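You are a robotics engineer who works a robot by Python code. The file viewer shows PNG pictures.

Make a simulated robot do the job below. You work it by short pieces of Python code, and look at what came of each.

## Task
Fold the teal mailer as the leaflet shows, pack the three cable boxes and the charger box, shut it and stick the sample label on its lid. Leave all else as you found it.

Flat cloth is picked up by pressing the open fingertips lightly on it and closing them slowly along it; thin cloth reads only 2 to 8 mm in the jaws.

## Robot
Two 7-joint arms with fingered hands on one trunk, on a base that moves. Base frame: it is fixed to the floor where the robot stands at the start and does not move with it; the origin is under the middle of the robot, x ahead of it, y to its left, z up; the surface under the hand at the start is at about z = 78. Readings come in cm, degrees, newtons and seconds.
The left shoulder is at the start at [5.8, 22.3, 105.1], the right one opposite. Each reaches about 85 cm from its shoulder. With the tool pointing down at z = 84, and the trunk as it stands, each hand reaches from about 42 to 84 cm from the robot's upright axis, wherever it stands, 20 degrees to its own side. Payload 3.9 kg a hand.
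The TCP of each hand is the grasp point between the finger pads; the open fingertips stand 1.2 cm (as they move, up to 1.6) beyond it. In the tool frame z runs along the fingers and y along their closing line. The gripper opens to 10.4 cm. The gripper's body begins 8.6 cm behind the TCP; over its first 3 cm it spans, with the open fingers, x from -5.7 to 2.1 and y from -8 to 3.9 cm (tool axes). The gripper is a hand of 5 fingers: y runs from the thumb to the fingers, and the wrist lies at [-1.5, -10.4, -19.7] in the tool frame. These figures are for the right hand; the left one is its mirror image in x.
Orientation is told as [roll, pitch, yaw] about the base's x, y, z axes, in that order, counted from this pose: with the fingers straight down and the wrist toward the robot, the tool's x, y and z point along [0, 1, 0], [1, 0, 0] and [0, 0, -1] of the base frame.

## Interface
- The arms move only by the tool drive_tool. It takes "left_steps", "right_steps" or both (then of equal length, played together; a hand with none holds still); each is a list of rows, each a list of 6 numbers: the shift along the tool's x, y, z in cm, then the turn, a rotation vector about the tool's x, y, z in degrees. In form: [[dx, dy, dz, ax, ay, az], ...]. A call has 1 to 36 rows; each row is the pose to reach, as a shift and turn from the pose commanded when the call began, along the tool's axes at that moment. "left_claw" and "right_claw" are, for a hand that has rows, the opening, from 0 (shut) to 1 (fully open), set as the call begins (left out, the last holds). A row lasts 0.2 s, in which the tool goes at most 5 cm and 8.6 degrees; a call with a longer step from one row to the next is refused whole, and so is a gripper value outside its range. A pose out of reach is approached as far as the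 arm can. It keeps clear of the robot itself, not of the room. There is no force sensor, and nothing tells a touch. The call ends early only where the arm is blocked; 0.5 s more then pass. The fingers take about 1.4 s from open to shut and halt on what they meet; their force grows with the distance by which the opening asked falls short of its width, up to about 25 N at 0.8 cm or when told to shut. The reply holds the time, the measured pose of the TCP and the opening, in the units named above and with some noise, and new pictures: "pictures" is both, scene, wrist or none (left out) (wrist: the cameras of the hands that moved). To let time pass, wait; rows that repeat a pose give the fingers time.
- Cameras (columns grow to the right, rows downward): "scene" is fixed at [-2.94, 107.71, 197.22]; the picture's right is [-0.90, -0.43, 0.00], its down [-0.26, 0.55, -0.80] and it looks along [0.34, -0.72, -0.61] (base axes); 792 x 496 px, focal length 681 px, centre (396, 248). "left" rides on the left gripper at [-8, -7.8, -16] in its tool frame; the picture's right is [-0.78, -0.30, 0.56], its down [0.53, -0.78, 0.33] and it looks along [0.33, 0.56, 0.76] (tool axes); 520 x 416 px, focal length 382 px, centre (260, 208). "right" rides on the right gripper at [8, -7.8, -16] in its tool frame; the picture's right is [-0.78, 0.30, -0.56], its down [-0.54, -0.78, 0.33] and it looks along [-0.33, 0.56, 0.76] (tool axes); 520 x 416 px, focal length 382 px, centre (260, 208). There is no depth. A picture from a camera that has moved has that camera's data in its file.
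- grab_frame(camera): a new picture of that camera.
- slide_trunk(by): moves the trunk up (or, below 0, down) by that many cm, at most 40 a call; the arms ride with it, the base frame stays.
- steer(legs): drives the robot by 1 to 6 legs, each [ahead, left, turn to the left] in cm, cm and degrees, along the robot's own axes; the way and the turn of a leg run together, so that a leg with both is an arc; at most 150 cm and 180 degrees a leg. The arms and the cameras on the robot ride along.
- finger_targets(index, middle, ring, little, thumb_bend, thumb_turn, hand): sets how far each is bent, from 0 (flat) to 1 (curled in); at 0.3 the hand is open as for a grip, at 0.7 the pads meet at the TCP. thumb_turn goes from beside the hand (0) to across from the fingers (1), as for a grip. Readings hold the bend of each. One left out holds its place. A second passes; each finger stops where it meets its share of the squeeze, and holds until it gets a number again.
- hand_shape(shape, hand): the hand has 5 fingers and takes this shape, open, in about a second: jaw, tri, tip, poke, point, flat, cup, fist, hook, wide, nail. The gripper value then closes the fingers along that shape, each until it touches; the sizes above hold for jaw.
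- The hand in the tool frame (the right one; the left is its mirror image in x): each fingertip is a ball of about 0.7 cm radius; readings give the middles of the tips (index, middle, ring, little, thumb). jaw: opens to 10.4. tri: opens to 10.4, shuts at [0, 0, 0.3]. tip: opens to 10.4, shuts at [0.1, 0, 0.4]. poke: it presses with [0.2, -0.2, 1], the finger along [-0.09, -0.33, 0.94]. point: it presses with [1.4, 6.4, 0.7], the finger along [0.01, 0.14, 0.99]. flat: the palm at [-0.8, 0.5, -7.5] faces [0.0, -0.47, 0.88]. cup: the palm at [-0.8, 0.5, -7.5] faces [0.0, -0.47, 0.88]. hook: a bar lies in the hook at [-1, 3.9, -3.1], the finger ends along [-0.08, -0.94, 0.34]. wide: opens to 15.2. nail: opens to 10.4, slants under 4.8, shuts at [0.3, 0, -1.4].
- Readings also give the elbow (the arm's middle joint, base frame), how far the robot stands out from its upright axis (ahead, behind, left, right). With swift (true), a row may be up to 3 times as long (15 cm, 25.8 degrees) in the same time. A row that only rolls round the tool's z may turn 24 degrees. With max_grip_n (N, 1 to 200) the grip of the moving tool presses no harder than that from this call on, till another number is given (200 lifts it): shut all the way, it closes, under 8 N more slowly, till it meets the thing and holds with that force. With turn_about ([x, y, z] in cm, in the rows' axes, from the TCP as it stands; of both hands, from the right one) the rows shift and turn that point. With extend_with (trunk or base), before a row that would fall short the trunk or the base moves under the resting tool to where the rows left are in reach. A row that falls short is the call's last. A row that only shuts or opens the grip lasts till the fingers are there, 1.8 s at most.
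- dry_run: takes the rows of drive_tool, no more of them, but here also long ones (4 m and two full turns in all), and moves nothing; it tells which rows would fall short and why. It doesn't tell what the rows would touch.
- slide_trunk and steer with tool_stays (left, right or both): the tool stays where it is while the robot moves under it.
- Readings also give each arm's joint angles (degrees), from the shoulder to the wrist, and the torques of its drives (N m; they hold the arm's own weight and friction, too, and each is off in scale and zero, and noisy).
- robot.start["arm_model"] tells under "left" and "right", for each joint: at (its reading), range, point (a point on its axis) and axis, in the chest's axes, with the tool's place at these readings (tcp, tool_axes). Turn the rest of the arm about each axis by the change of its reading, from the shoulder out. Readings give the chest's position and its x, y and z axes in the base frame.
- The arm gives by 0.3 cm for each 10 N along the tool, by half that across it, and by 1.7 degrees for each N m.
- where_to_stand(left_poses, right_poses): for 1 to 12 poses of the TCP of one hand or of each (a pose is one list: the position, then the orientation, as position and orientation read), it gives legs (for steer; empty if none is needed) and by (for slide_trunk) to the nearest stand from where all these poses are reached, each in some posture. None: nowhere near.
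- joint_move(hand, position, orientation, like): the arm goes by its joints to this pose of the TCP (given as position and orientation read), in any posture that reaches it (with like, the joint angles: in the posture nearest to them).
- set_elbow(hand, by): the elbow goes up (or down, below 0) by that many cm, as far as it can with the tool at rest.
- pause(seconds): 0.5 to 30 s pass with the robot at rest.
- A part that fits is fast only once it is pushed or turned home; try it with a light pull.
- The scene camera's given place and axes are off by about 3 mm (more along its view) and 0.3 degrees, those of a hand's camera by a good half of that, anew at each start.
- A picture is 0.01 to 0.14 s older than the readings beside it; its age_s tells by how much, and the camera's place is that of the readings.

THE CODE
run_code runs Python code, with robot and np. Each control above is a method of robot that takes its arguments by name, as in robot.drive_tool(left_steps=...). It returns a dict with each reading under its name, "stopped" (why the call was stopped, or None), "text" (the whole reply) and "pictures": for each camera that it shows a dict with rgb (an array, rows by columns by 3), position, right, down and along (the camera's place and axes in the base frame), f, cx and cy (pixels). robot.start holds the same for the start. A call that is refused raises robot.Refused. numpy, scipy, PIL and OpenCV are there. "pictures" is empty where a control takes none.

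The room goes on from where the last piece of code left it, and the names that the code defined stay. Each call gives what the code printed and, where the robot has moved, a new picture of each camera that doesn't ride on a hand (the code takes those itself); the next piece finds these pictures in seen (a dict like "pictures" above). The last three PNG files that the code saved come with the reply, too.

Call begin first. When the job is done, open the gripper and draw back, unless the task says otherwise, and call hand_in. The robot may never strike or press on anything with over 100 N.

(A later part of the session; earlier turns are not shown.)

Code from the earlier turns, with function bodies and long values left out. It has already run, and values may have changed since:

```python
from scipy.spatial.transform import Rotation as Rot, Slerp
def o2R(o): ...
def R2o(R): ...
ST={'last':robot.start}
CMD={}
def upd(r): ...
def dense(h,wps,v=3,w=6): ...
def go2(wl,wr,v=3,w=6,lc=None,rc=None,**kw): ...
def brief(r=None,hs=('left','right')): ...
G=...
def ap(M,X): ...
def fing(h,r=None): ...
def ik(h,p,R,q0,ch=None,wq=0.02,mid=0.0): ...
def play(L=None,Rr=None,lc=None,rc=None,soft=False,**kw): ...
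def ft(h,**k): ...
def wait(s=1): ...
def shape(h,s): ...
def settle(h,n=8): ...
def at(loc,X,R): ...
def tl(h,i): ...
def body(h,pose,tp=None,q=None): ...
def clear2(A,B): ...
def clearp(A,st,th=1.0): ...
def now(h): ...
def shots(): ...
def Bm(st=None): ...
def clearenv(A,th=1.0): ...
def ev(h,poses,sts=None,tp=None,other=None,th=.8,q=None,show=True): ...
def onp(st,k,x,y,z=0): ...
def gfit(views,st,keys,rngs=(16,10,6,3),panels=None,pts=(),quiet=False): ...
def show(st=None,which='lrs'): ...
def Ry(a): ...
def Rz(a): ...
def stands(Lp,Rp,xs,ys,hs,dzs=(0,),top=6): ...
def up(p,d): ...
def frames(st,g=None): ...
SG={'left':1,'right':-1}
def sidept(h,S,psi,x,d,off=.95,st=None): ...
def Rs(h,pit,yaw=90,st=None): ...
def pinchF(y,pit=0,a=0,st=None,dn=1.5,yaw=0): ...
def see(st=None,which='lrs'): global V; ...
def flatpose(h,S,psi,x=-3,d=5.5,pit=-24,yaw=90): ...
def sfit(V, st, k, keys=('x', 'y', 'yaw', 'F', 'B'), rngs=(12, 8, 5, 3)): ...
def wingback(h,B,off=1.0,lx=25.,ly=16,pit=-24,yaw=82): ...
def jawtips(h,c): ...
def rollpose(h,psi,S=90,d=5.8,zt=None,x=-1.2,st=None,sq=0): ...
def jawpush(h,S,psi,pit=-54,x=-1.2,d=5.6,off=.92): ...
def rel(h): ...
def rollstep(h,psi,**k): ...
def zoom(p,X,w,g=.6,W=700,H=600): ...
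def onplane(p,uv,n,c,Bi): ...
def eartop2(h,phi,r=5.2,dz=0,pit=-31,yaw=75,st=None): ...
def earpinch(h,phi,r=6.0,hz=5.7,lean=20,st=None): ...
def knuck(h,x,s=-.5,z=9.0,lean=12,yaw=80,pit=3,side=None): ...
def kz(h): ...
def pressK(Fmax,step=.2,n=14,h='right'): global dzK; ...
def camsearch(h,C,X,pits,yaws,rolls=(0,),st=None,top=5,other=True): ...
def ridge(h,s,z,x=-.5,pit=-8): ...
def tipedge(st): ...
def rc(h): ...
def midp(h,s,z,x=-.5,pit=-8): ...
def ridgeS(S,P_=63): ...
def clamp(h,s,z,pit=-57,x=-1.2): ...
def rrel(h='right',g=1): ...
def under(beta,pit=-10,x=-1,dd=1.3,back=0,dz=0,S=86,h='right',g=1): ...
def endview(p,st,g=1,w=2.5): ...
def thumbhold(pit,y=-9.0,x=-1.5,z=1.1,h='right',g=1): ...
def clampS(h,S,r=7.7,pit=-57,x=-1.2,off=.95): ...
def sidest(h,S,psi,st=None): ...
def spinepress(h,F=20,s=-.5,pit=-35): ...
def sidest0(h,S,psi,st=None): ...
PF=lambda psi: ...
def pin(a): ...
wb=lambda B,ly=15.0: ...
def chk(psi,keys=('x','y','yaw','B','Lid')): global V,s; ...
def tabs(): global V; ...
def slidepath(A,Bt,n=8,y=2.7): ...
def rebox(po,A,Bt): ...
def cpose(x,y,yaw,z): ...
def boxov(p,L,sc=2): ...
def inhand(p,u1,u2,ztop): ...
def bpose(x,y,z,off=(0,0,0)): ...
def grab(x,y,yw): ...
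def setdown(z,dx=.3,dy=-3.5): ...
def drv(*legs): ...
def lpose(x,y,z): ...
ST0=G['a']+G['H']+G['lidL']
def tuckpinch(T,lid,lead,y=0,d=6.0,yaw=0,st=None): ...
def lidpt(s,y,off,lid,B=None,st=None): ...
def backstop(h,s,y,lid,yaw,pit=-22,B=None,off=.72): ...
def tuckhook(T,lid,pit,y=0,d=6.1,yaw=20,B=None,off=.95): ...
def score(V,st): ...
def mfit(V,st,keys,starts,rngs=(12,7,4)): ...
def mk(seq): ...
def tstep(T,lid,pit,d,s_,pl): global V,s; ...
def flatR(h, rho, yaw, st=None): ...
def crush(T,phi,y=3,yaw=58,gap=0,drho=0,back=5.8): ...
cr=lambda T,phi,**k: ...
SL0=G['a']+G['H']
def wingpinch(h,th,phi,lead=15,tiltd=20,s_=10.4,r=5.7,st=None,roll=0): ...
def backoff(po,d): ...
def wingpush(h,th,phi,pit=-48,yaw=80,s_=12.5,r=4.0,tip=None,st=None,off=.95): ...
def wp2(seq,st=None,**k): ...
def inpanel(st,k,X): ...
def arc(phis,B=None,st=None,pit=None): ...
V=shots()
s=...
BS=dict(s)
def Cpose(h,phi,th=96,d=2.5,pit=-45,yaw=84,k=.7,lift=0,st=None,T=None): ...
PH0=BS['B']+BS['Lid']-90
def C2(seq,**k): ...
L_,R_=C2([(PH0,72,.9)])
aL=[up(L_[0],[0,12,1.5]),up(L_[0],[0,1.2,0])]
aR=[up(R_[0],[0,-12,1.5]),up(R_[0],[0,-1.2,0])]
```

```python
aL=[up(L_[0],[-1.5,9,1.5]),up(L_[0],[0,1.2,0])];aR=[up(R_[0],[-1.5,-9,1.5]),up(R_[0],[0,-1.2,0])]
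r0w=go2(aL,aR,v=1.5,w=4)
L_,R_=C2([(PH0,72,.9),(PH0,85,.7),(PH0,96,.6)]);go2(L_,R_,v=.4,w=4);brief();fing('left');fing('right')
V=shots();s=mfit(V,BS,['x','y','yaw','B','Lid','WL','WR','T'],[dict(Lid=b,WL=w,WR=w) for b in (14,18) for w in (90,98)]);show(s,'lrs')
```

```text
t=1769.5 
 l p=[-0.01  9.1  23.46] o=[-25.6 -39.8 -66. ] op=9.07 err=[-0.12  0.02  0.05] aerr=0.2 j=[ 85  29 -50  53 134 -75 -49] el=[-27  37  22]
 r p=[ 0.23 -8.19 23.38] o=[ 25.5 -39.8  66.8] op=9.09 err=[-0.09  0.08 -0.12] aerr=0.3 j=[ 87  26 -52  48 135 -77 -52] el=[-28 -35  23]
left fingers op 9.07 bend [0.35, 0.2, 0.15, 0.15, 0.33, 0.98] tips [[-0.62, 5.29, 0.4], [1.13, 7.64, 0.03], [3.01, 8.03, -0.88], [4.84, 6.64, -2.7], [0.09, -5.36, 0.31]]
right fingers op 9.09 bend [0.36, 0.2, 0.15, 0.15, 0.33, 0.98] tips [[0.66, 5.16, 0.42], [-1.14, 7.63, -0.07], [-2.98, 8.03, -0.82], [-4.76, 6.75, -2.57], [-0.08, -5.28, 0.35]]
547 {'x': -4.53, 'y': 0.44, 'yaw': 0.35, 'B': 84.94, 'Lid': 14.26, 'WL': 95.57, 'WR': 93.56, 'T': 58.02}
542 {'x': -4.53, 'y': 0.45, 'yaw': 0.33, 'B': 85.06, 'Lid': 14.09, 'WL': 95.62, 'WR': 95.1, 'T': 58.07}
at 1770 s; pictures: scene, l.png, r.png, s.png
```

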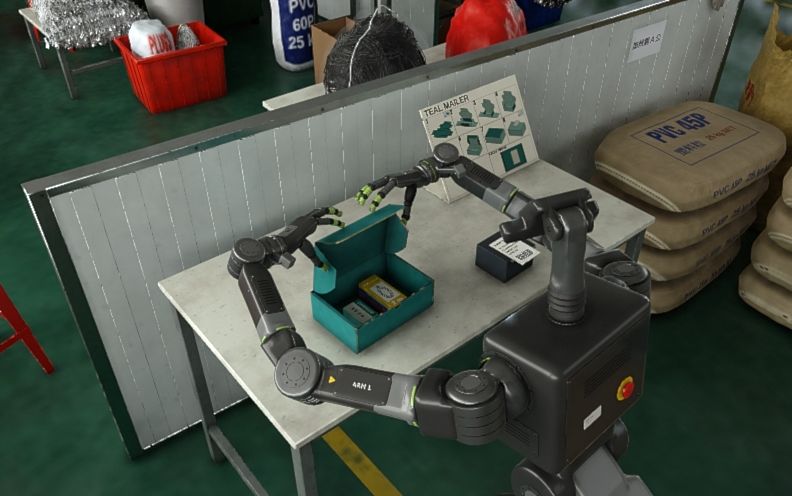

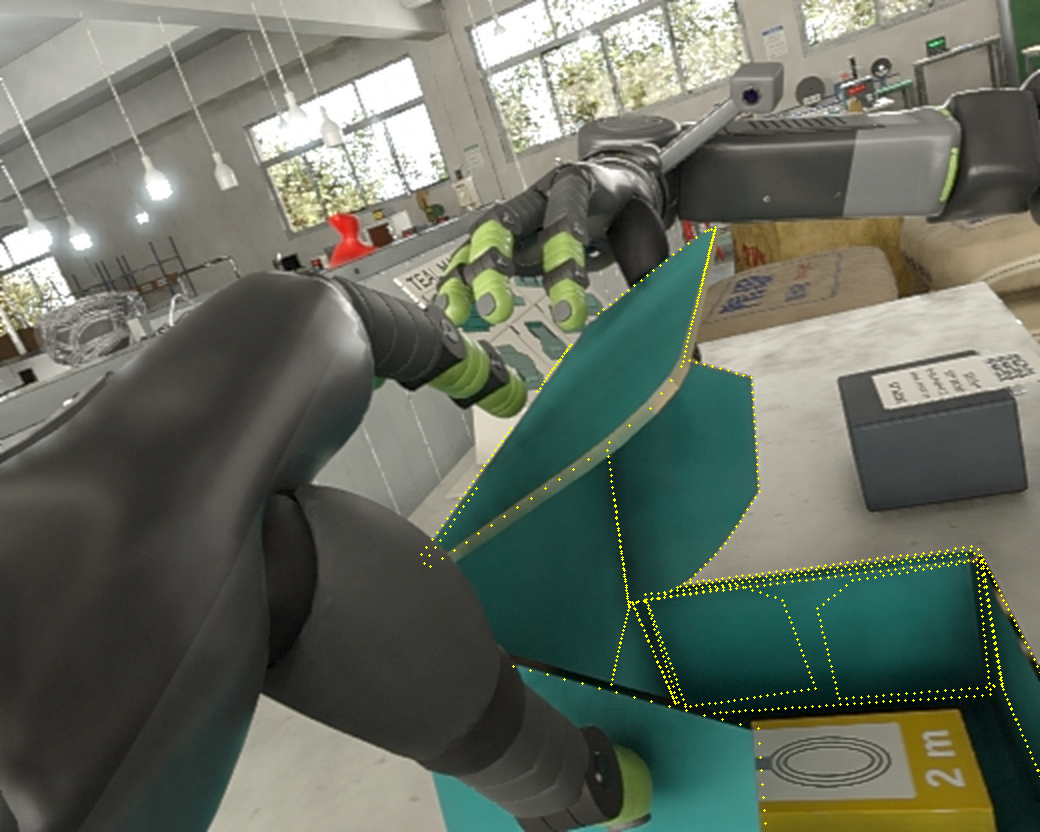

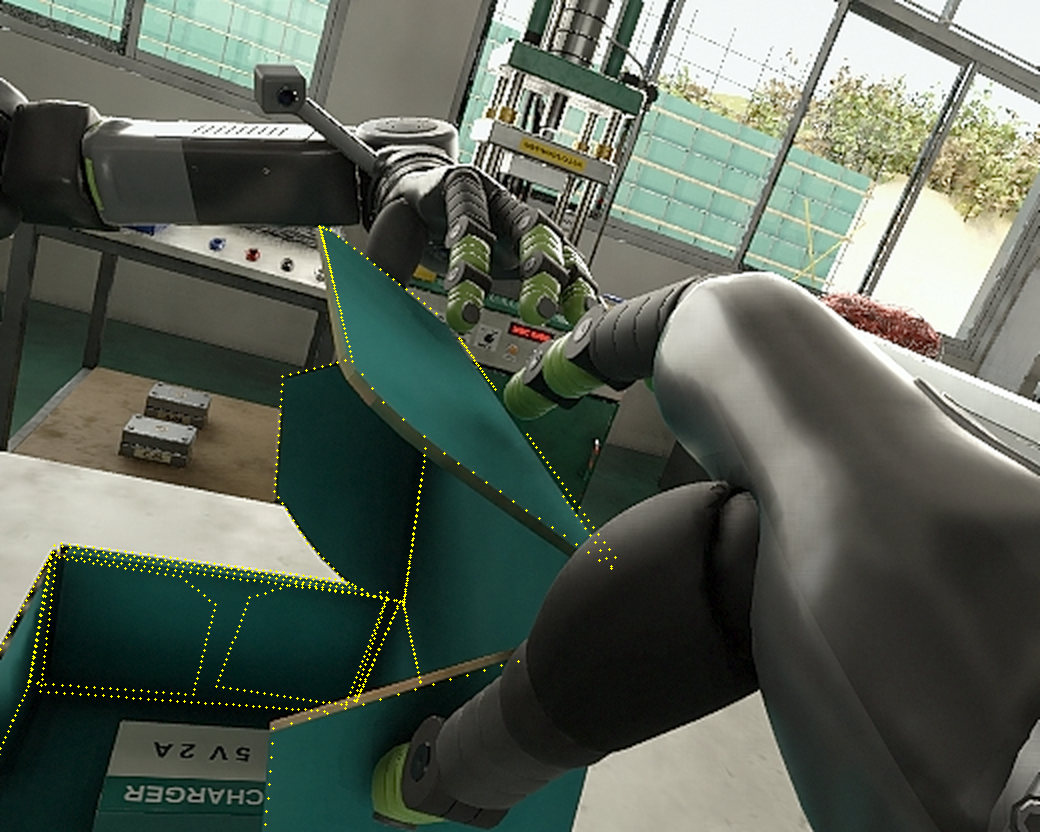

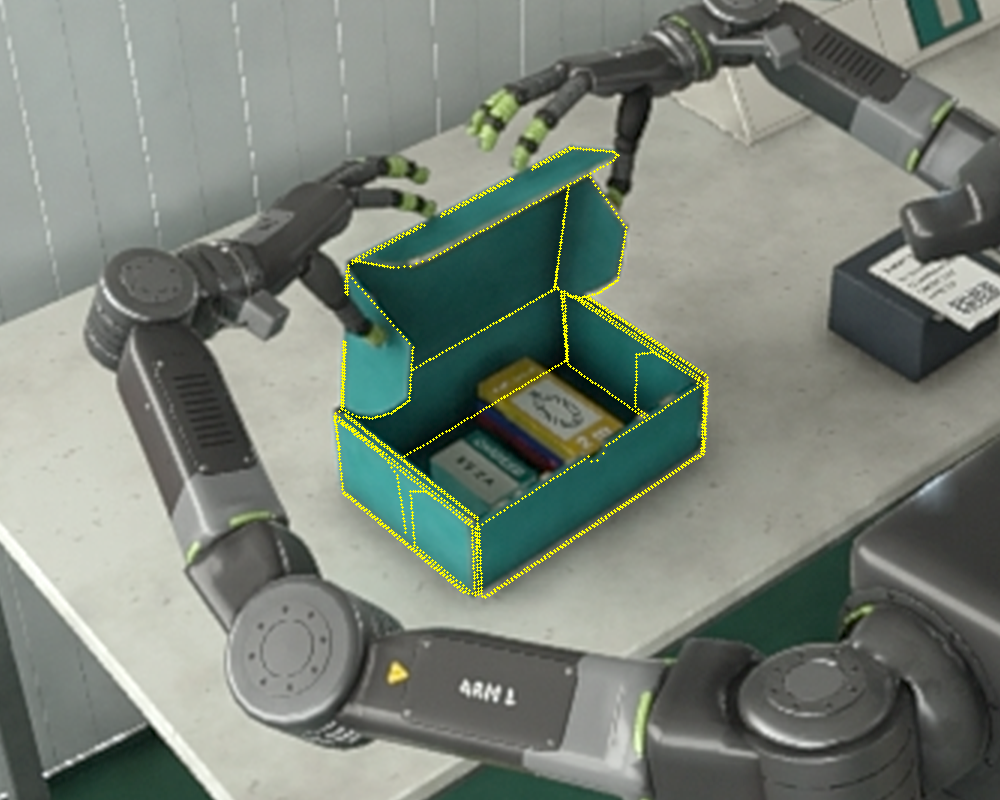

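```python
BS=dict(s)
L_,R_=C2([(9.3,99,.3),(11,99,0),(14,99,0),(18,99,0),(22,99,0),(26,98,0)]);go2(L_,R_,v=.5,w=3);brief();fing('left');fing('right');print(clearenv(now('right'),6))
V=shots();s=mfit(V,BS,['x','y','yaw','B','Lid','WL','WR','T'],[dict(Lid=b,WL=w,WR=w) for b in (20,26,31) for w in (92,99)]);show(s,'lrs')
```

```text
t=1773.0 
 l p=[-4.44  8.86 20.78] o=[ -5.  -44.3 -80. ] op=9.17 err=[-0.05  0.01 -0.01] aerr=0.3 j=[ 74  37 -45  76 130 -64 -58] el=[-32  41  18]
 r p=[-4.38 -7.98 20.84] o=[  5.  -44.5  80.6] op=9.10 err=[-0.15  0.09 -0.05] aerr=0.3 j=[ 76  36 -49  73 134 -65 -60] el=[-32 -40  19]
left fingers op 9.17 bend [0.35, 0.2, 0.15, 0.15, 0.33, 0.98] tips [[-0.62, 5.27, 0.41], [1.13, 7.64, 0.03], [3.01, 8.03, -0.88], [4.84, 6.64, -2.7], [0.09, -5.36, 0.31]]
right fingers op 9.1 bend [0.35, 0.2, 0.15, 0.15, 0.33, 0.98] tips [[0.66, 5.16, 0.42], [-1.14, 7.63, -0.07], [-2.98, 8.03, -0.82], [-4.76, 6.75, -2.57], [-0.13, -5.36, 0.34]]

508 {'x': -4.27, 'y': 0.37, 'yaw': 0.14, 'B': 89.02, 'Lid': 25.69, 'WL': 96.85, 'WR': 96.03, 'T': 62.35}
503 {'x': -4.27, 'y': 0.37, 'yaw': 0.13, 'B': 89.21, 'Lid': 25.43, 'WL': 96.52, 'WR': 97.38, 'T': 62.35}
at 1773 s; pictures: scene, l.png, r.png, s.png
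```

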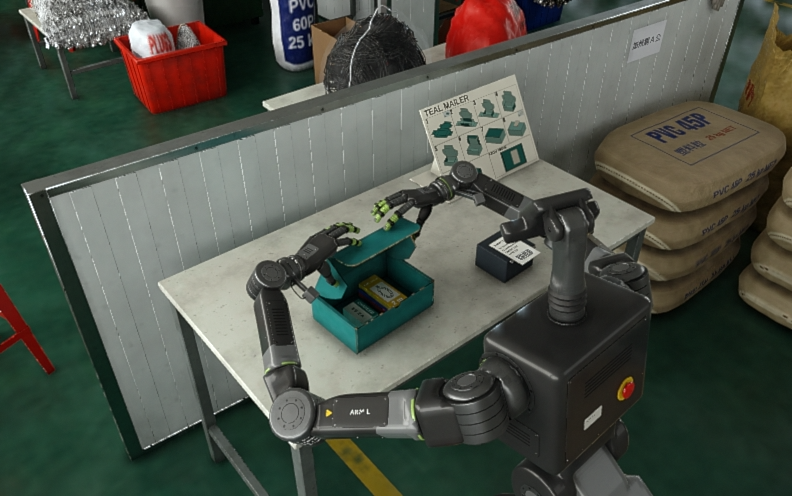

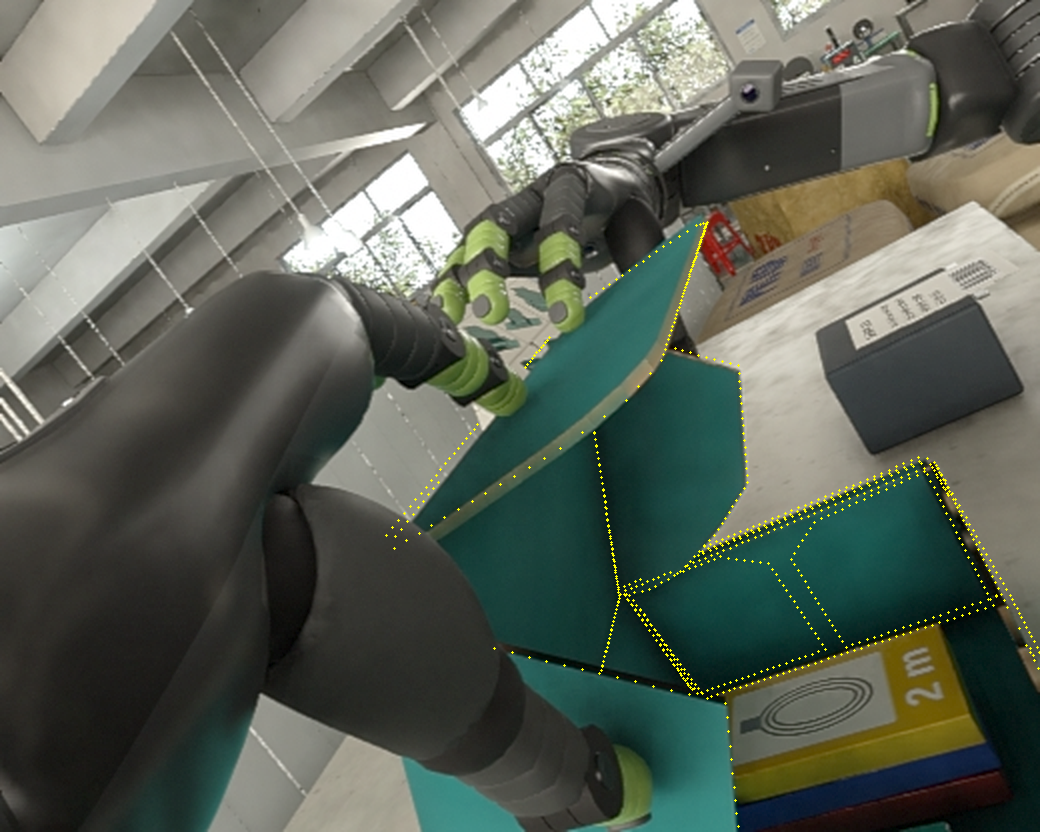

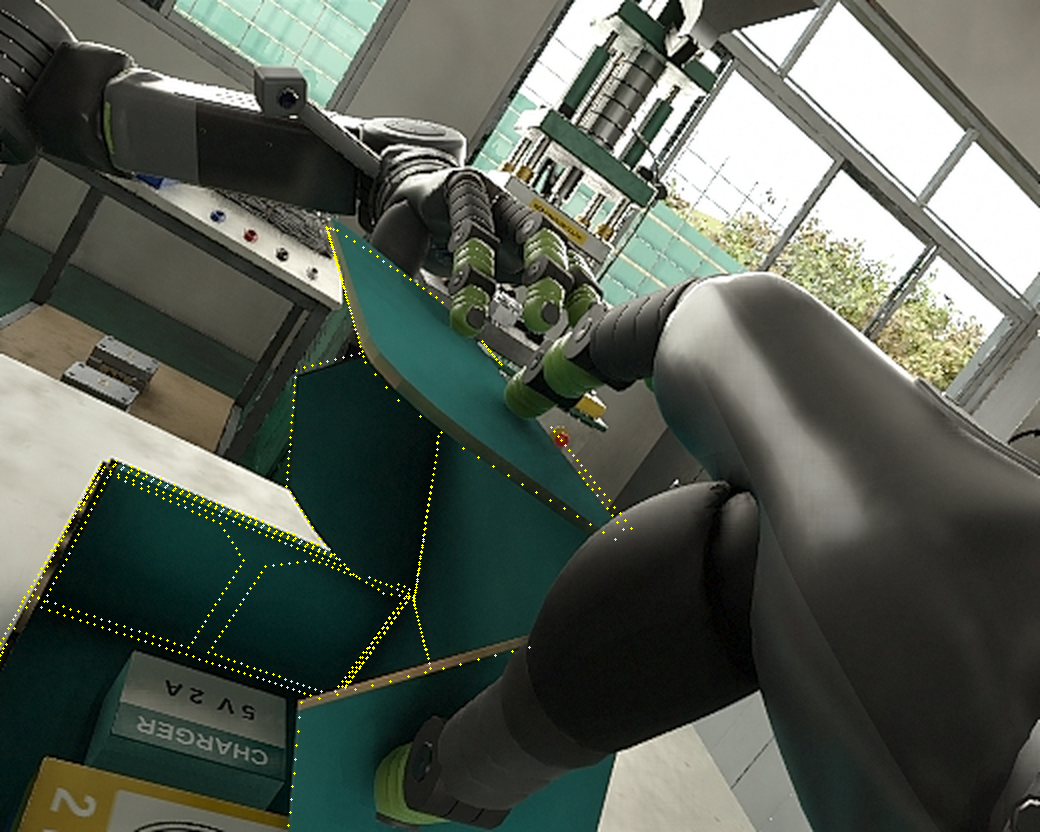

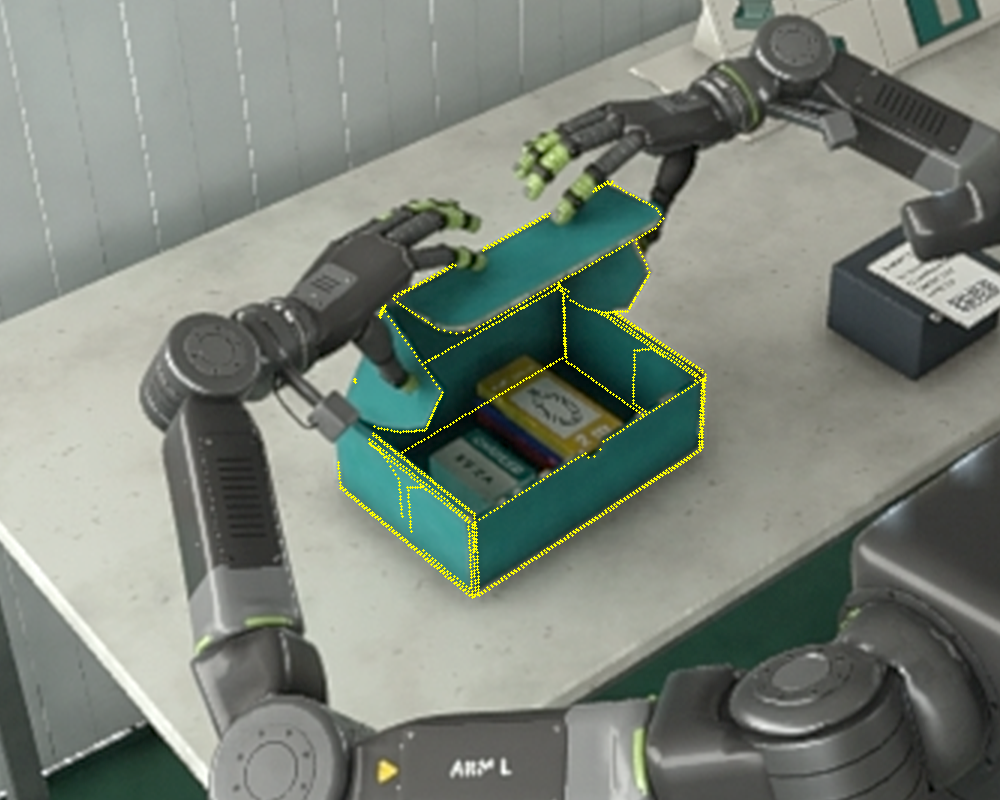

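```python
BS=dict(s)
def hingearc(dphis,st=None,k=.95):
    st=st or BS;c=onp(st,'Lid',G['a']+G['H'],0,0);ey=Rz(st['yaw'])[:,1];out={}
    for h in ('left','right'):
        p,R=CMD[h];X=p+R@tl(h,0);out[h]=[]
        for a in dphis:
            Q=Rot.from_rotvec(-ey*np.radians(a)).as_matrix();Q2=Rot.from_rotvec(-ey*np.radians(a*k)).as_matrix()
            out[h].append(at(tl(h,0),c+Q@(X-c),Q2@R))
    return out['left'],out['right']
L_,R_=hingearc([4,8,12,16,20]);go2(L_,R_,v=.6,w=3);brief();print(clearenv(now('right'),6))
V=shots();s=mfit(V,BS,['x','y','yaw','B','Lid','WL','WR','T'],[dict(Lid=b,WL=w,WR=w) for b in (40,45) for w in (92,99)]);show(s,'lrs')
```

```text
t=1775.5 
 l p=[-8.29  8.75 17.25] o=[ 21.4 -44.6 -98.8] op=9.23 err=[-0.11 -0.09  0.23] aerr=0.1 j=[ 61  44 -40  93 129 -55 -75] el=[-36  44  14]
 r p=[-8.1  -8.13 17.05] o=[-21.5 -44.4  99.4] op=9.23 err=[-0.04 -0.05 -0.1 ] aerr=0.2 j=[ 63  42 -42  90 130 -56 -77] el=[-36 -43  14]
printer/forearm:4.5
431 {'x': -4.16, 'y': 0.38, 'yaw': -0.02, 'B': 90.07, 'Lid': 44.25, 'WL': 97.42, 'WR': 99.34, 'T': 61.37}
428 {'x': -4.16, 'y': 0.37, 'yaw': 0.03, 'B': 89.94, 'Lid': 44.42, 'WL': 97.38, 'WR': 98.11, 'T': 61.31}
at 1775 s; pictures: scene, l.png, r.png, s.png
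```

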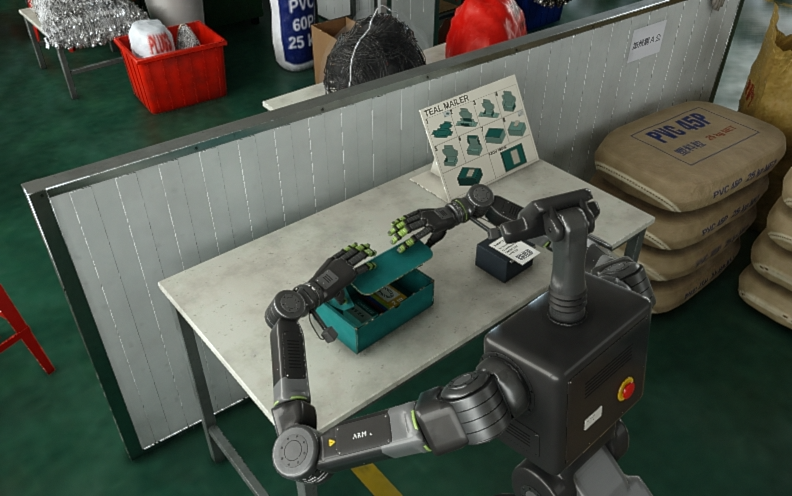

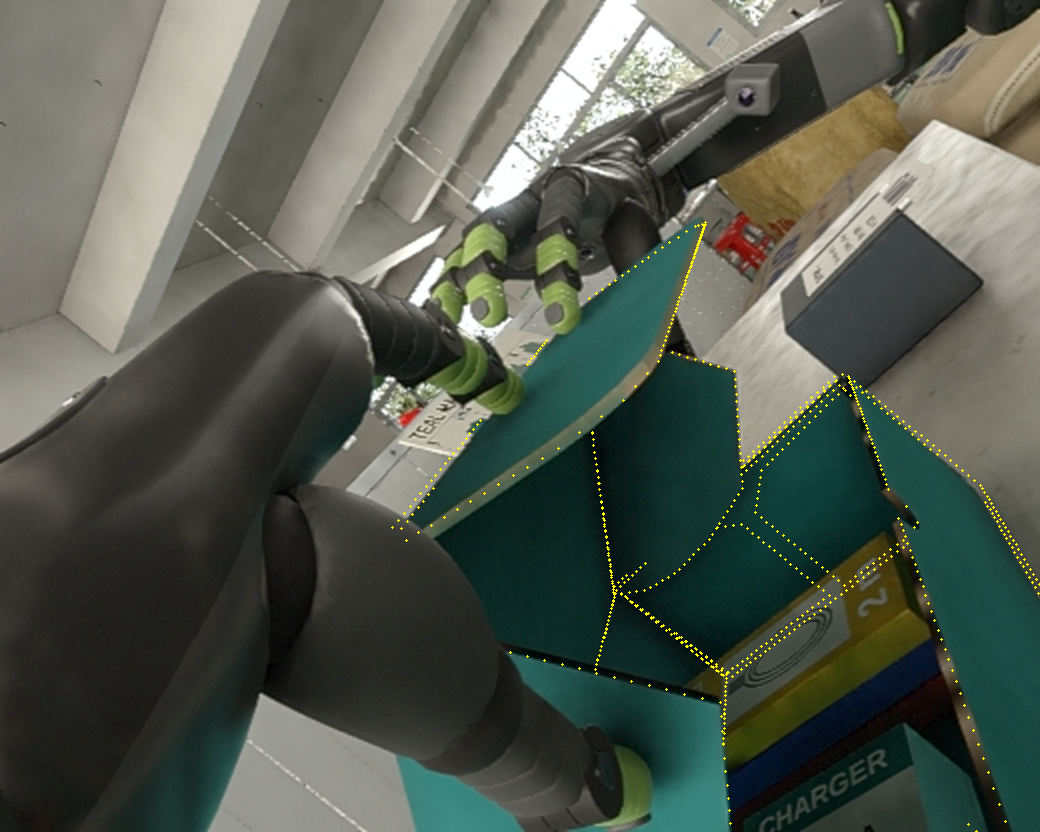

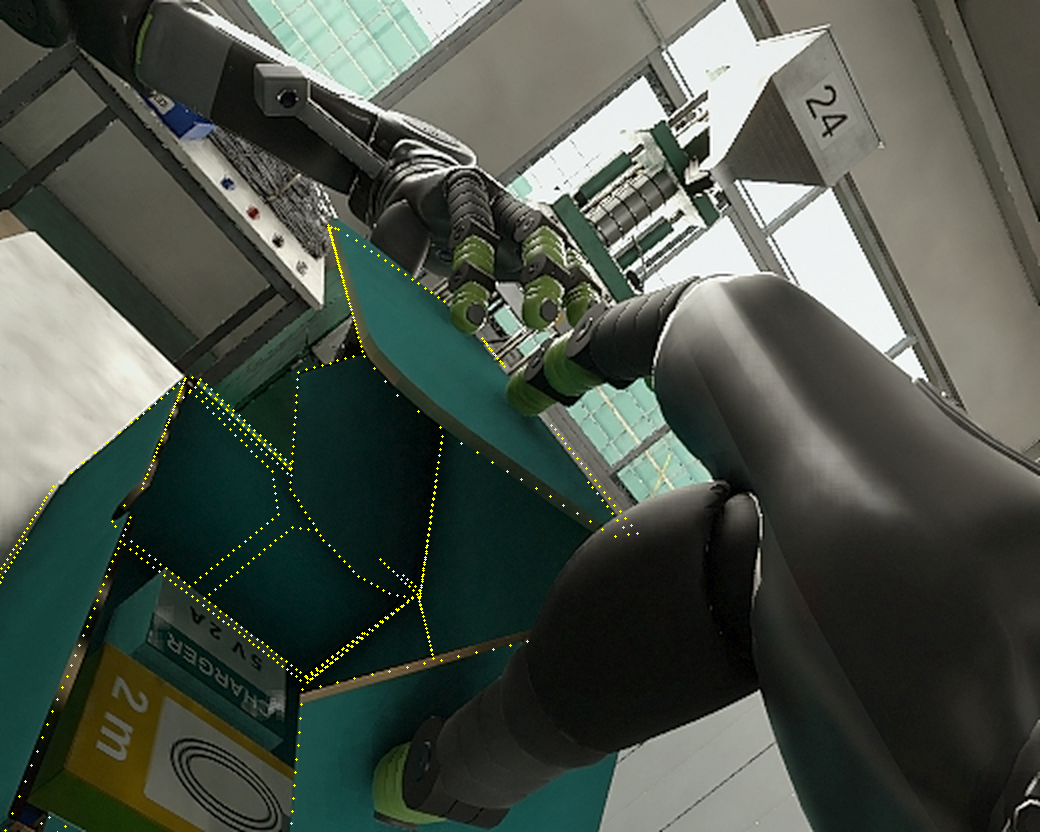

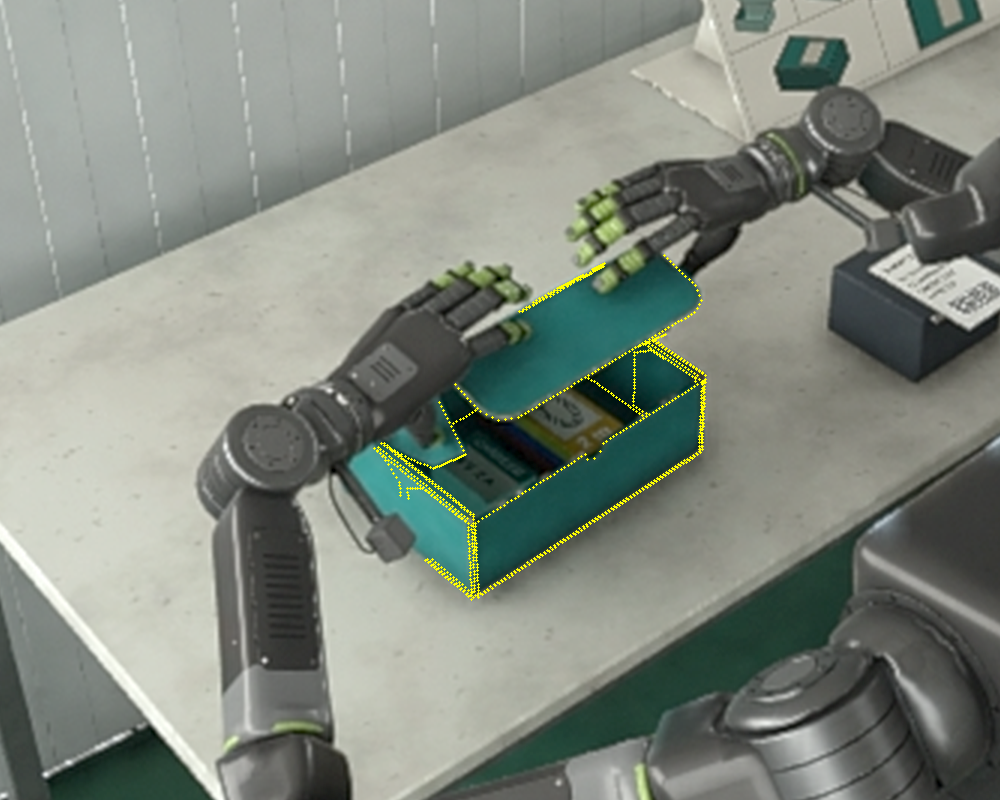

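```python
BS=dict(s)
L_,R_=hingearc([4,8,11,14],k=.5)
q=np.array(ST['last']['right_joint angles']);qq,e,_=ik('right',*R_[-1],q);print(clearenv(body('right',R_[-1],None,qq),4),clearp(body('right',R_[-1]),dict(BS,Lid=58),.8))
upd(robot.set_elbow(hand='right',by=3))
go2(L_,R_,v=.6,w=3);print(clearenv(now('right'),6))
V=shots();s=mfit(V,BS,['x','y','yaw','B','Lid','WL','WR','T'],[dict(Lid=b) for b in (54,58)])
go2([up(CMD['left'],[0,1.6,0])],[up(CMD['right'],[0,-1.6,0])],v=.4);wait(1.5)
L_,R_=hingearc([-4,-8,-12,-16,-20,-24],k=.5);go2(L_,R_,v=.6,w=3);brief()
V=shots();s=mfit(V,dict(s,WL=89,WR=89),['x','y','yaw','B','Lid','WL','WR','T'],[dict(Lid=b) for b in (38,43,48,53)]);show(s,'lrs')
```

```text
printer/forearm:2.6 T/indextip:0.1- SR/thumbtip:0.8+ PR/thumbtip:0.6- IR/thumbtip:0.6- WR/thumbtip:0.5-
printer/forearm:4.5
427 {'x': -3.99, 'y': 0.5, 'yaw': 0.27, 'B': 92.41, 'Lid': 55.47, 'WL': 96.53, 'WR': 97.0, 'T': 62.45}
389 {'x': -3.99, 'y': 0.48, 'yaw': 0.27, 'B': 91.81, 'Lid': 55.74, 'WL': 97.07, 'WR': 97.74, 'T': 46.92}
t=1784.3 
 l p=[-6.21 10.46 19.12] o=[ 14.5 -45.2 -94. ] op=8.99 err=[-0.04  0.02  0.  ] aerr=0.1 j=[ 66  42 -42  85 131 -60 -72] el=[-35  44  16]
 r p=[-6.11 -9.74 19.21] o=[-14.5 -45.1  94.7] op=8.99 err=[-0.07 -0.06 -0.02] aerr=0.1 j=[ 75  45 -55  83 143 -57 -79] el=[-35 -44  19]
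403 {'x': -4.03, 'y': 0.31, 'yaw': 0.23, 'B': 90.72, 'Lid': 49.63, 'WL': 87.48, 'WR': 98.21, 'T': 57.56}
402 {'x': -4.02, 'y': 0.3, 'yaw': 0.05, 'B': 91.14, 'Lid': 49.17, 'WL': 87.18, 'WR': 96.08, 'T': 57.96}
at 1784 s; pictures: scene, l.png, r.png, s.png
```

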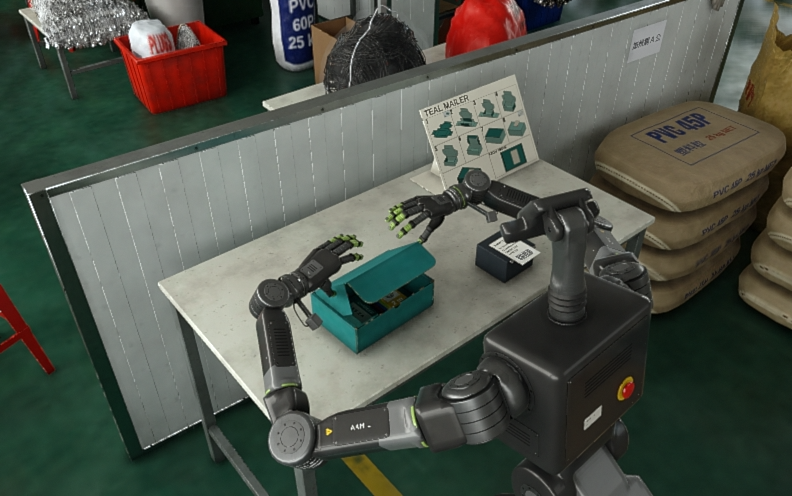

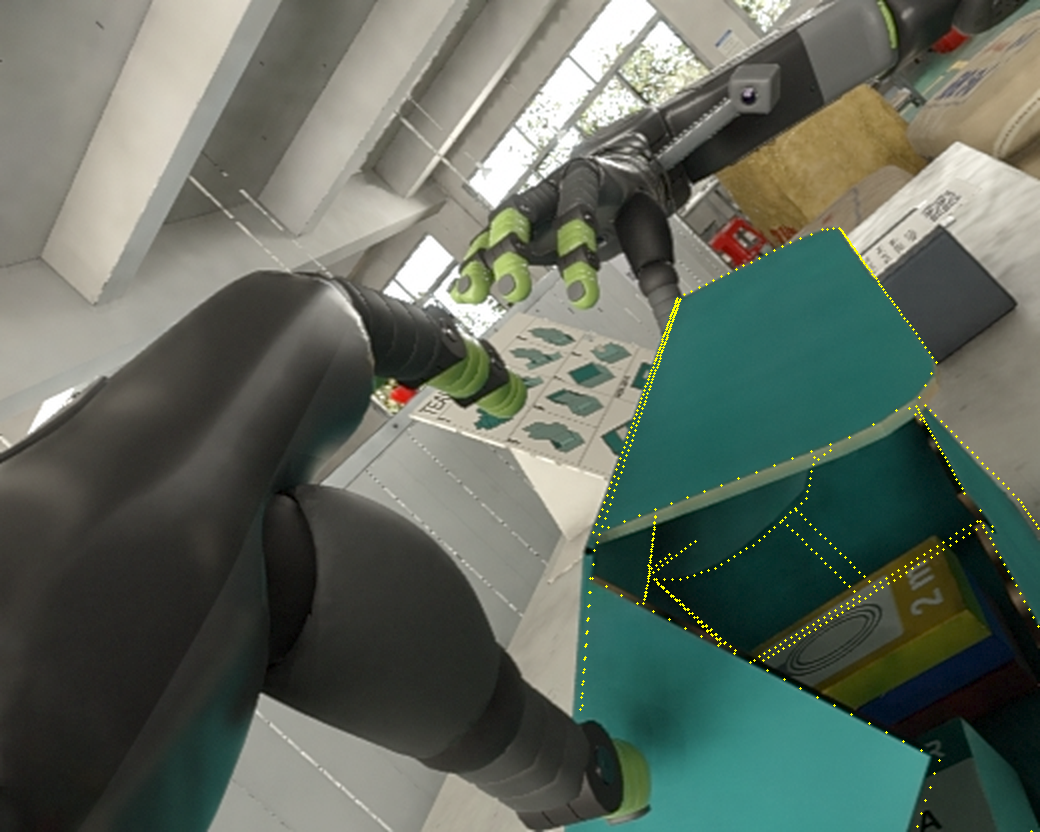

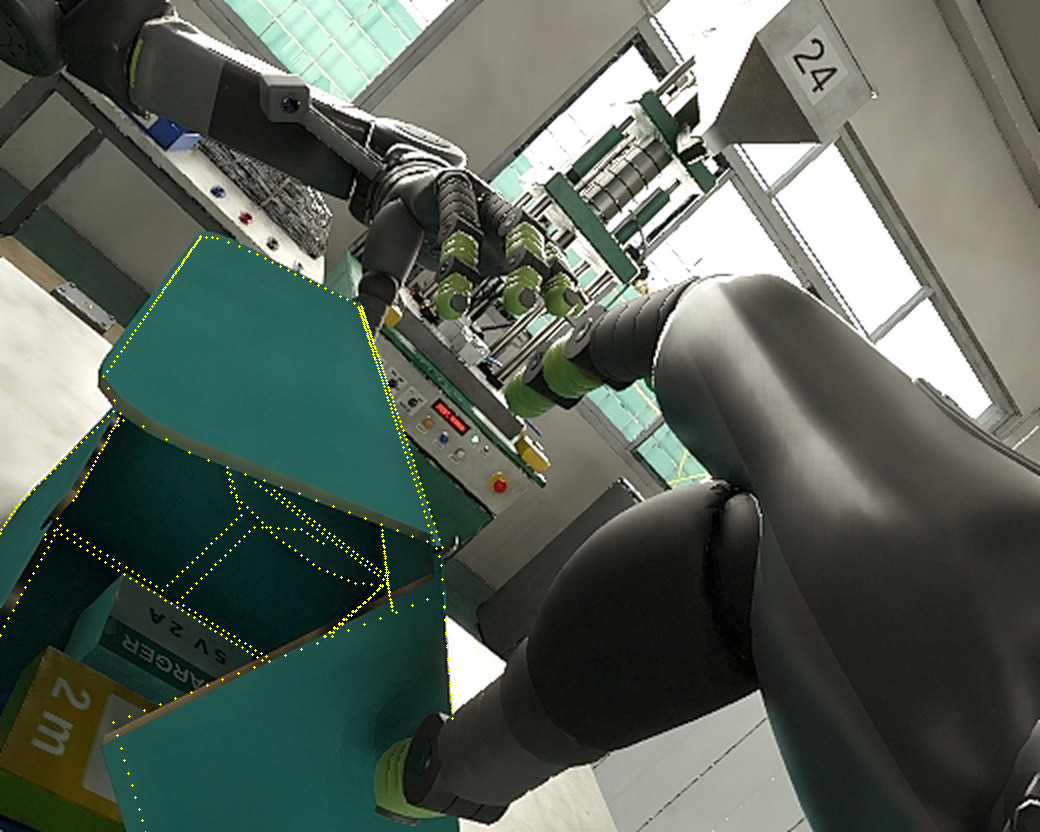

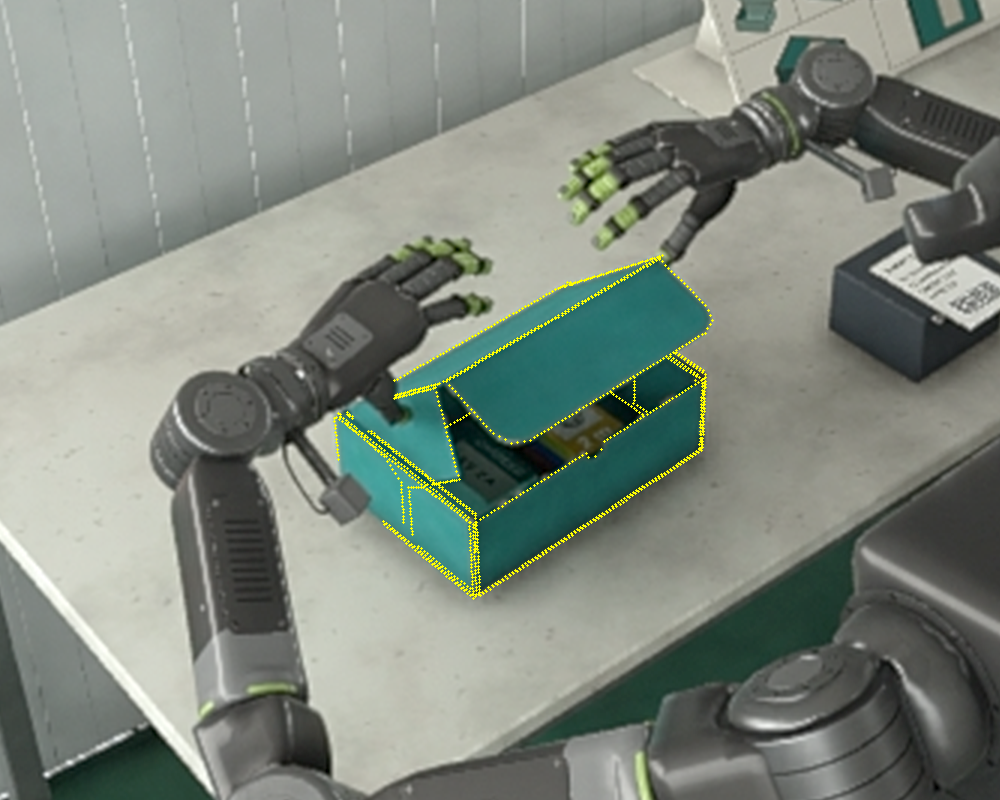

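```python
BS=dict(s,WL=88,WR=88)
go2([up(CMD['left'],[0,5,3]),(np.array([-6,19,28.]),Rs('left',-25,70))],[up(CMD['right'],[0,-5,3]),(np.array([-8,-17,29.]),Rs('right',-25,60))],v=1.5,w=4)
shape('left','jaw');shape('right','jaw');play([CMD['left']],[CMD['right']],.6,.5);settle('left');settle('right')
ft('right',middle=.35,ring=.3,little=.3);settle('right');fing('left');fing('right');brief()
def stopL(y=0,z=6.6,pit=-12,gap=0,st=None,yaw=None):
    st=st or BS;d=tl('left',0)-tl('left',4)
    yaw=yaw or 90+np.degrees(np.arctan2(d[0],d[1]*np.cos(np.radians(pit))))
    R=Rs('left',pit,yaw,st);X=ap(Bm(st),[8.55+.19+.72+gap,y,z]);return at((tl('left',0)+tl('left',4))/2,X,R)
def tuckC(T,phi,d=5.3,y=0,pit0=-33,yaw=0,off=.9,st=None,k=1):
    st=dict(st or BS,T=T);st['Lid']=phi-(st['B']-90)
    R=Rz(st['yaw'])@Ry(-k*(phi-55))@o2R([0,pit0,yaw])
    return at(tl('right',4),onp(st,'T',ST0+d,y,-off),R),st
pL=stopL();print(pL[0],R2o(pL[1]),[ap(np.linalg.inv(Bm()),pL[0]+pL[1]@tl('left',i)) for i in (0,4)]);print(clearp(body('left',pL),BS,1.0))
for T,ph in [(58,50),(75,50),(90,50),(106,50),(106,58),(106,66)]:
    po,t=tuckC(T,ph);l=inpanel(t,'Lid',po[0]+po[1]@tl('right',0));print(T,ph,np.round(po[0],1),np.round(R2o(po[1])),'idx s,n %.1f %.2f'%(l[0]-SL0,l[2]),clearp(body('right',po),t,.8))
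stands([pL,up(pL,10)],[tuckC(58,50)[0],tuckC(106,50)[0],tuckC(106,66)[0]],[-60,-57,-54,-51],[-8,-4,0,4],[-20,-10,0])
```

```text
left jaw op 6.26 bend [0.46, 0.46, 0.46, 0.46, 0.46, 0.99] tips [[-0.67, 3.74, 0.36], [1.09, 3.87, 0.42], [2.71, 3.89, 0.05], [4.3, 4.07, -1.18], [-0.05, -3.96, 0.35]]
right fingers op 5.21 bend [0.5, 0.35, 0.3, 0.32, 0.47, 1.0] tips [[0.51, 3.36, 0.43], [-1.1, 5.25, 0.43], [-2.81, 5.88, 0.0], [-4.26, 5.63, -1.83], [-0.03, -3.44, 0.33]]
t=1794.4 
 l p=[-6.12 18.81 27.94] o=[  0.2 -25.2 -69.8] op=6.26 err=[-0.12 -0.19 -0.06] aerr=0.3 j=[ 91  51 -51  84 118 -70 -36] el=[-35  47  26]
 r p=[ -8.07 -16.93  29.08] o=[  0.1 -24.9  60.2] op=5.21 err=[-0.07  0.07  0.08] aerr=0.1 j=[101  58 -66  96 117 -57 -23] el=[-38 -48  30]
[5.79 0.35 6.97] [ -0.   -12.   -85.06] [array([ 9.46, -3.78,  7.4 ]), array([9.46, 3.78, 5.8 ])]
B/thumb:-0.3- B/thumbtip:-0.2- B/index:0.5- B/indextip:0.3- Lid/thumb:-0.2- Lid/thumbtip:-0.2- Lid/index:0.5- Lid/indextip:0.3-
58 50 [-10.7   0.3  20.1] [  0. -28.   0.] idx s,n 17.5 -2.25 T/thumbtip:0.1-
75 50 [-10.2   0.3  18.6] [  0. -28.   0.] idx s,n 16.1 -1.38 Lid/indextip:0.7- T/thumbtip:0.2- T/indextip:0.7+
90 50 [-9.5  0.3 17.4] [  0. -28.   0.] idx s,n 14.8 -0.97 Lid/indextip:0.3- T/thumbtip:0.2-
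106 50 [-8.3  0.3 16.4] [  0. -28.   0.] idx s,n 13.3 -0.92 Lid/indextip:0.2- T/thumbtip:0.2-
106 58 [-9.3  0.3 14.5] [ -0. -36.   0.] idx s,n 13.3 -0.92 Lid/indextip:0.2- T/thumbtip:0.2-
106 66 [-10.1   0.3  12.6] [  0. -44.   0.] idx s,n 13.3 -0.92 Lid/indextip:0.2- T/thumbtip:0.2-
(22.7, -60, 4, -20, 0, 36, 23)
(19.2, -60, 0, -20, 0, 35, 19)
(19.1, -57, 4, -20, 0, 39, 19)
(17.8, -57, 0, -20, 0, 37, 18)
(16.3, -60, 4, -10, 0, 35, 16)
(15.9, -54, 4, -20, 0, 41, 16)
at 1794 s; pictures: scene
```

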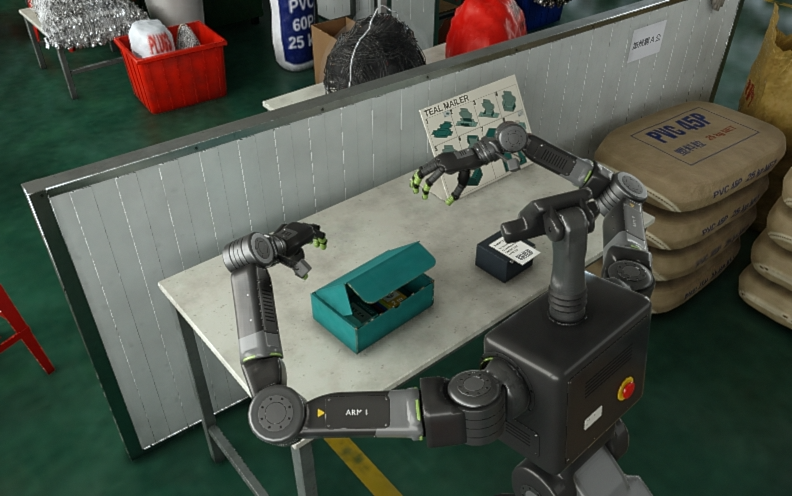

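```python
def stopL(y=0,z=6.6,pit=-12,gap=0,st=None,lean=12):
    st=st or BS;d=tl('left',0)-tl('left',4)
    f=lambda yaw:(Ry(lean)@o2R([0,pit,-yaw])@d)[0]
    from scipy.optimize import brentq
    yaw=brentq(f,60,120);R=Rz(st['yaw'])@Ry(lean)@o2R([0,pit,-yaw])
    X=ap(Bm(st),[8.55+.19+.72+gap,y,z]);return at((tl('left',0)+tl('left',4))/2,X,R)
pL=stopL(z=6.8);print(pL[0],R2o(pL[1]),[ap(np.linalg.inv(Bm()),pL[0]+pL[1]@tl('left',i)) for i in (0,4)])
aL=[(pL[0]+[0,6,20],pL[1]),up(pL,[2,0,6]),up(pL,[1,0,0]),pL]
ev('left',dense('left',aL,4,12),BS,th=1.0)
p0=tuckC(58,50,off=2.2)[0]
aR=[(p0[0]+[-3,-3,7],p0[1]),p0]
ev('right',dense('right',aR,4,12),BS,th=1.0,other=body('left',pL))
PP=[tuckC(T,ph) for T,ph in [(58,50),(75,50),(90,50),(106,50),(106,58),(106,66)]]
q=ik('right',*p0,ST['last']['right_joint angles'],mid=.03)[0]
ev('right',[p[0] for p in PP],[p[1] for p in PP],other=body('left',pL),q=q)
```

```text
[5.86 0.33 7.09] [-12.23 -11.29 -85.15] [array([ 9.46, -3.78,  7.61]), array([9.46, 3.78, 5.99])]
  0 [ 91  40 -47  73 112 -80 -37] e=0.0 |   
  1 [ 95  30 -46  60 108 -87 -41] e=0.0 |   
  2 [100  19 -45  40 103 -94 -49] e=0.0 |   
  3 [ 112    3  -43    2   95 -100  -67] e=1.4 |   
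  4 [ 112    0  -43    3   93 -100  -66] e=4.7 |   
  5 [109  -1 -43   3  93 -97 -68] e=4.6 |   
  6 [105  -3 -43   3  92 -94 -70] e=4.6 |   
  7 [102  -4 -43   3  92 -91 -71] e=4.9 |   
  8 [ 99  -5 -44   3  92 -88 -73] e=5.3 |   
  9 [ 97  -5 -44   3  92 -87 -75] e=4.9 |   
  10 [ 94  -6 -45   3  93 -85 -76] e=4.6 |   
  11 [ 94  -6 -44   3  93 -86 -76] e=3.8 | B/thumb:0.2- B/thumbtip:0.2- B/index:0.9- B/indextip:0.3- Lid/thumb:0.2- Lid/thumbtip:0.3- Lid/index:0.9- Lid/indextip:0.5-  
  0 [ 98  58 -61 106  98 -54  -1] e=0.0 |   (19.7, 'middletip', 'palm')
  1 [ 98  56 -61 115  79 -56  23] e=0.0 |   (19.3, 'middletip', 'palm')
  2 [ 99  51 -62 122  63 -66  44] e=0.0 |   (19.1, 'middletip', 'palm')
  3 [103  44 -65 126  52 -79  61] e=0.0 |   (17.9, 'indextip', 'cam')
  4 [109  35 -72 127  47 -92  76] e=0.0 |   (16.8, 'indextip', 'cam')
  5 [ 116   25  -79  125   48 -103   90] e=0.0 |   (15.8, 'indextip', 'cam')
  6 [ 115   24  -83  124   44 -101   92] e=0.0 |   (13.8, 'indextip', 'cam')
  7 [ 112   22  -85  123   40 -100   93] e=0.0 |   (12.0, 'indextip', 'cam')
  8 [ 107   20  -86  121   35 -100   93] e=0.0 |   (10.4, 'index', 'cam')
  0 [ 103   20  -84  120   31 -101   90] e=0.0 | T/thumbtip:0.1-  (10.1, 'index', 'cam')
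  1 [  99   20  -84  120   28 -100   89] e=0.0 | Lid/indextip:0.7- T/thumbtip:0.2- T/indextip:0.7+  (9.9, 'index', 'cam')
  2 [  96   20  -83  119   25 -100   87] e=0.0 | Lid/indextip:0.3- T/thumbtip:0.2-  (9.6, 'index', 'cam')
  3 [ 92  20 -81 117  21 -98  85] e=0.0 | Lid/indextip:0.2- T/thumbtip:0.2-  (8.8, 'ringtip', 'palm')
  4 [  82   20  -81  121    3 -101   82] e=0.0 | Lid/indextip:0.2- T/thumbtip:0.2-  (9.9, 'ringtip', 'palm')
  5 [ 67  19 -77 123 -19 -98  74] e=0.0 | Lid/indextip:0.2- T/thumbtip:0.2-  (11.0, 'ringtip', 'palm')
at 1794 s; pictures: none, as the robot has not moved
```

```python
drv((-59,3,-15));brief()
V=shots();s=gfit(V,BS,['x','y','yaw','B','Lid','T'])
aL=[(pL[0]+[-2,6,18],pL[1]),up(pL,[2,0,6]),up(pL,[1,0,0]),pL]
ev('left',dense('left',aL,4,12),BS,th=1.0)
ev('right',dense('right',aR,4,12),BS,th=1.0,other=body('left',pL))
q=ik('right',*p0,ST['last']['right_joint angles'],mid=.03)[0]
ev('right',[p[0] for p in PP],[p[1] for p in PP],other=body('left',pL),q=q)
```

```text
robot at [-58.8    2.91   0.  ] -14.599999999999998
[-58.8    2.91 -14.6 ]
t=1796.6 
 l p=[ 0.01  6.81 27.94] o=[  0.  -25.2 -83.8] op=6.26 err=[0. 0. 0.] aerr=0.0 j=[ 91  51 -51  84 118 -71 -36] el=[-21  41  26]
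 r p=[-10.71 -27.48  28.86] o=[  0.1 -24.9  46.1] op=5.21 err=[0. 0. 0.] aerr=0.0 j=[101  58 -66  96 117 -57 -23] el=[-48 -51  30]
[36, 75, 223] med 0.50 {'x': -4.09, 'y': 0.48, 'yaw': -0.02, 'B': 90.23, 'Lid': 50.32, 'T': 57.27}
  0 [ 92  42 -49  71 113 -84 -36] e=0.0 |   
  1 [ 96  33 -50  54 108 -95 -40] e=0.0 |   
  2 [ 93  30 -48  52 105 -93 -42] e=0.0 |   
  3 [ 91  27 -47  49 102 -92 -45] e=0.0 |   
  4 [ 89  24 -45  44  99 -90 -49] e=0.0 |   
  5 [ 87  20 -44  38  96 -89 -53] e=0.0 |   
  6 [ 83  21 -42  41  95 -87 -54] e=0.0 |   
  7 [ 79  21 -41  43  94 -85 -55] e=0.0 |   
  8 [ 77  23 -41  49  94 -85 -52] e=0.0 | B/thumb:0.2- B/thumbtip:0.2- B/index:0.9- B/indextip:0.3- Lid/thumb:0.2- Lid/thumbtip:0.3- Lid/index:0.9- Lid/indextip:0.5-  
  0 [ 97  56 -60 105 101 -55  -5] e=0.0 |   (26.6, 'middletip', 'palm')
  1 [ 96  53 -59 113  85 -56  15] e=0.0 |   (24.7, 'middletip', 'palm')
  2 [ 98  49 -60 120  71 -61  34] e=0.0 |   (23.0, 'middletip', 'palm')
  3 [100  42 -63 124  59 -69  50] e=0.0 |   (21.7, 'middletip', 'palm')
  4 [105  34 -67 126  52 -79  64] e=0.0 |   (20.6, 'indextip', 'cam')
  5 [110  25 -73 126  48 -89  77] e=0.0 |   (18.1, 'indextip', 'cam')
  6 [117  16 -78 123  48 -96  89] e=0.0 |   (15.8, 'indextip', 'cam')
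  7 [115  14 -82 122  44 -95  91] e=0.0 |   (13.8, 'indextip', 'cam')
  8 [112  12 -84 120  40 -94  91] e=0.0 |   (12.0, 'indextip', 'cam')
  9 [107   9 -86 119  35 -94  91] e=0.0 |   (10.4, 'index', 'cam')
  0 [103   9 -84 118  32 -95  89] e=0.0 | T/thumbtip:0.1-  (10.1, 'index', 'cam')
  1 [100   9 -85 118  28 -95  88] e=0.0 | Lid/indextip:0.7- T/thumbtip:0.2- T/indextip:0.7+  (9.9, 'index', 'cam')
  2 [ 97   9 -84 116  25 -95  86] e=0.0 | Lid/indextip:0.3- T/thumbtip:0.2-  (9.6, 'index', 'cam')
  3 [ 93   9 -83 114  22 -93  83] e=0.0 | Lid/indextip:0.2- T/thumbtip:0.2-  (8.8, 'ringtip', 'palm')
  4 [ 83   9 -84 119   4 -96  80] e=0.0 | Lid/indextip:0.2- T/thumbtip:0.2-  (9.9, 'ringtip', 'palm')
  5 [ 67   9 -81 121 -17 -92  72] e=0.0 | Lid/indextip:0.2- T/thumbtip:0.2-  (11.0, 'ringtip', 'palm')
at 1797 s; pictures: scene
```

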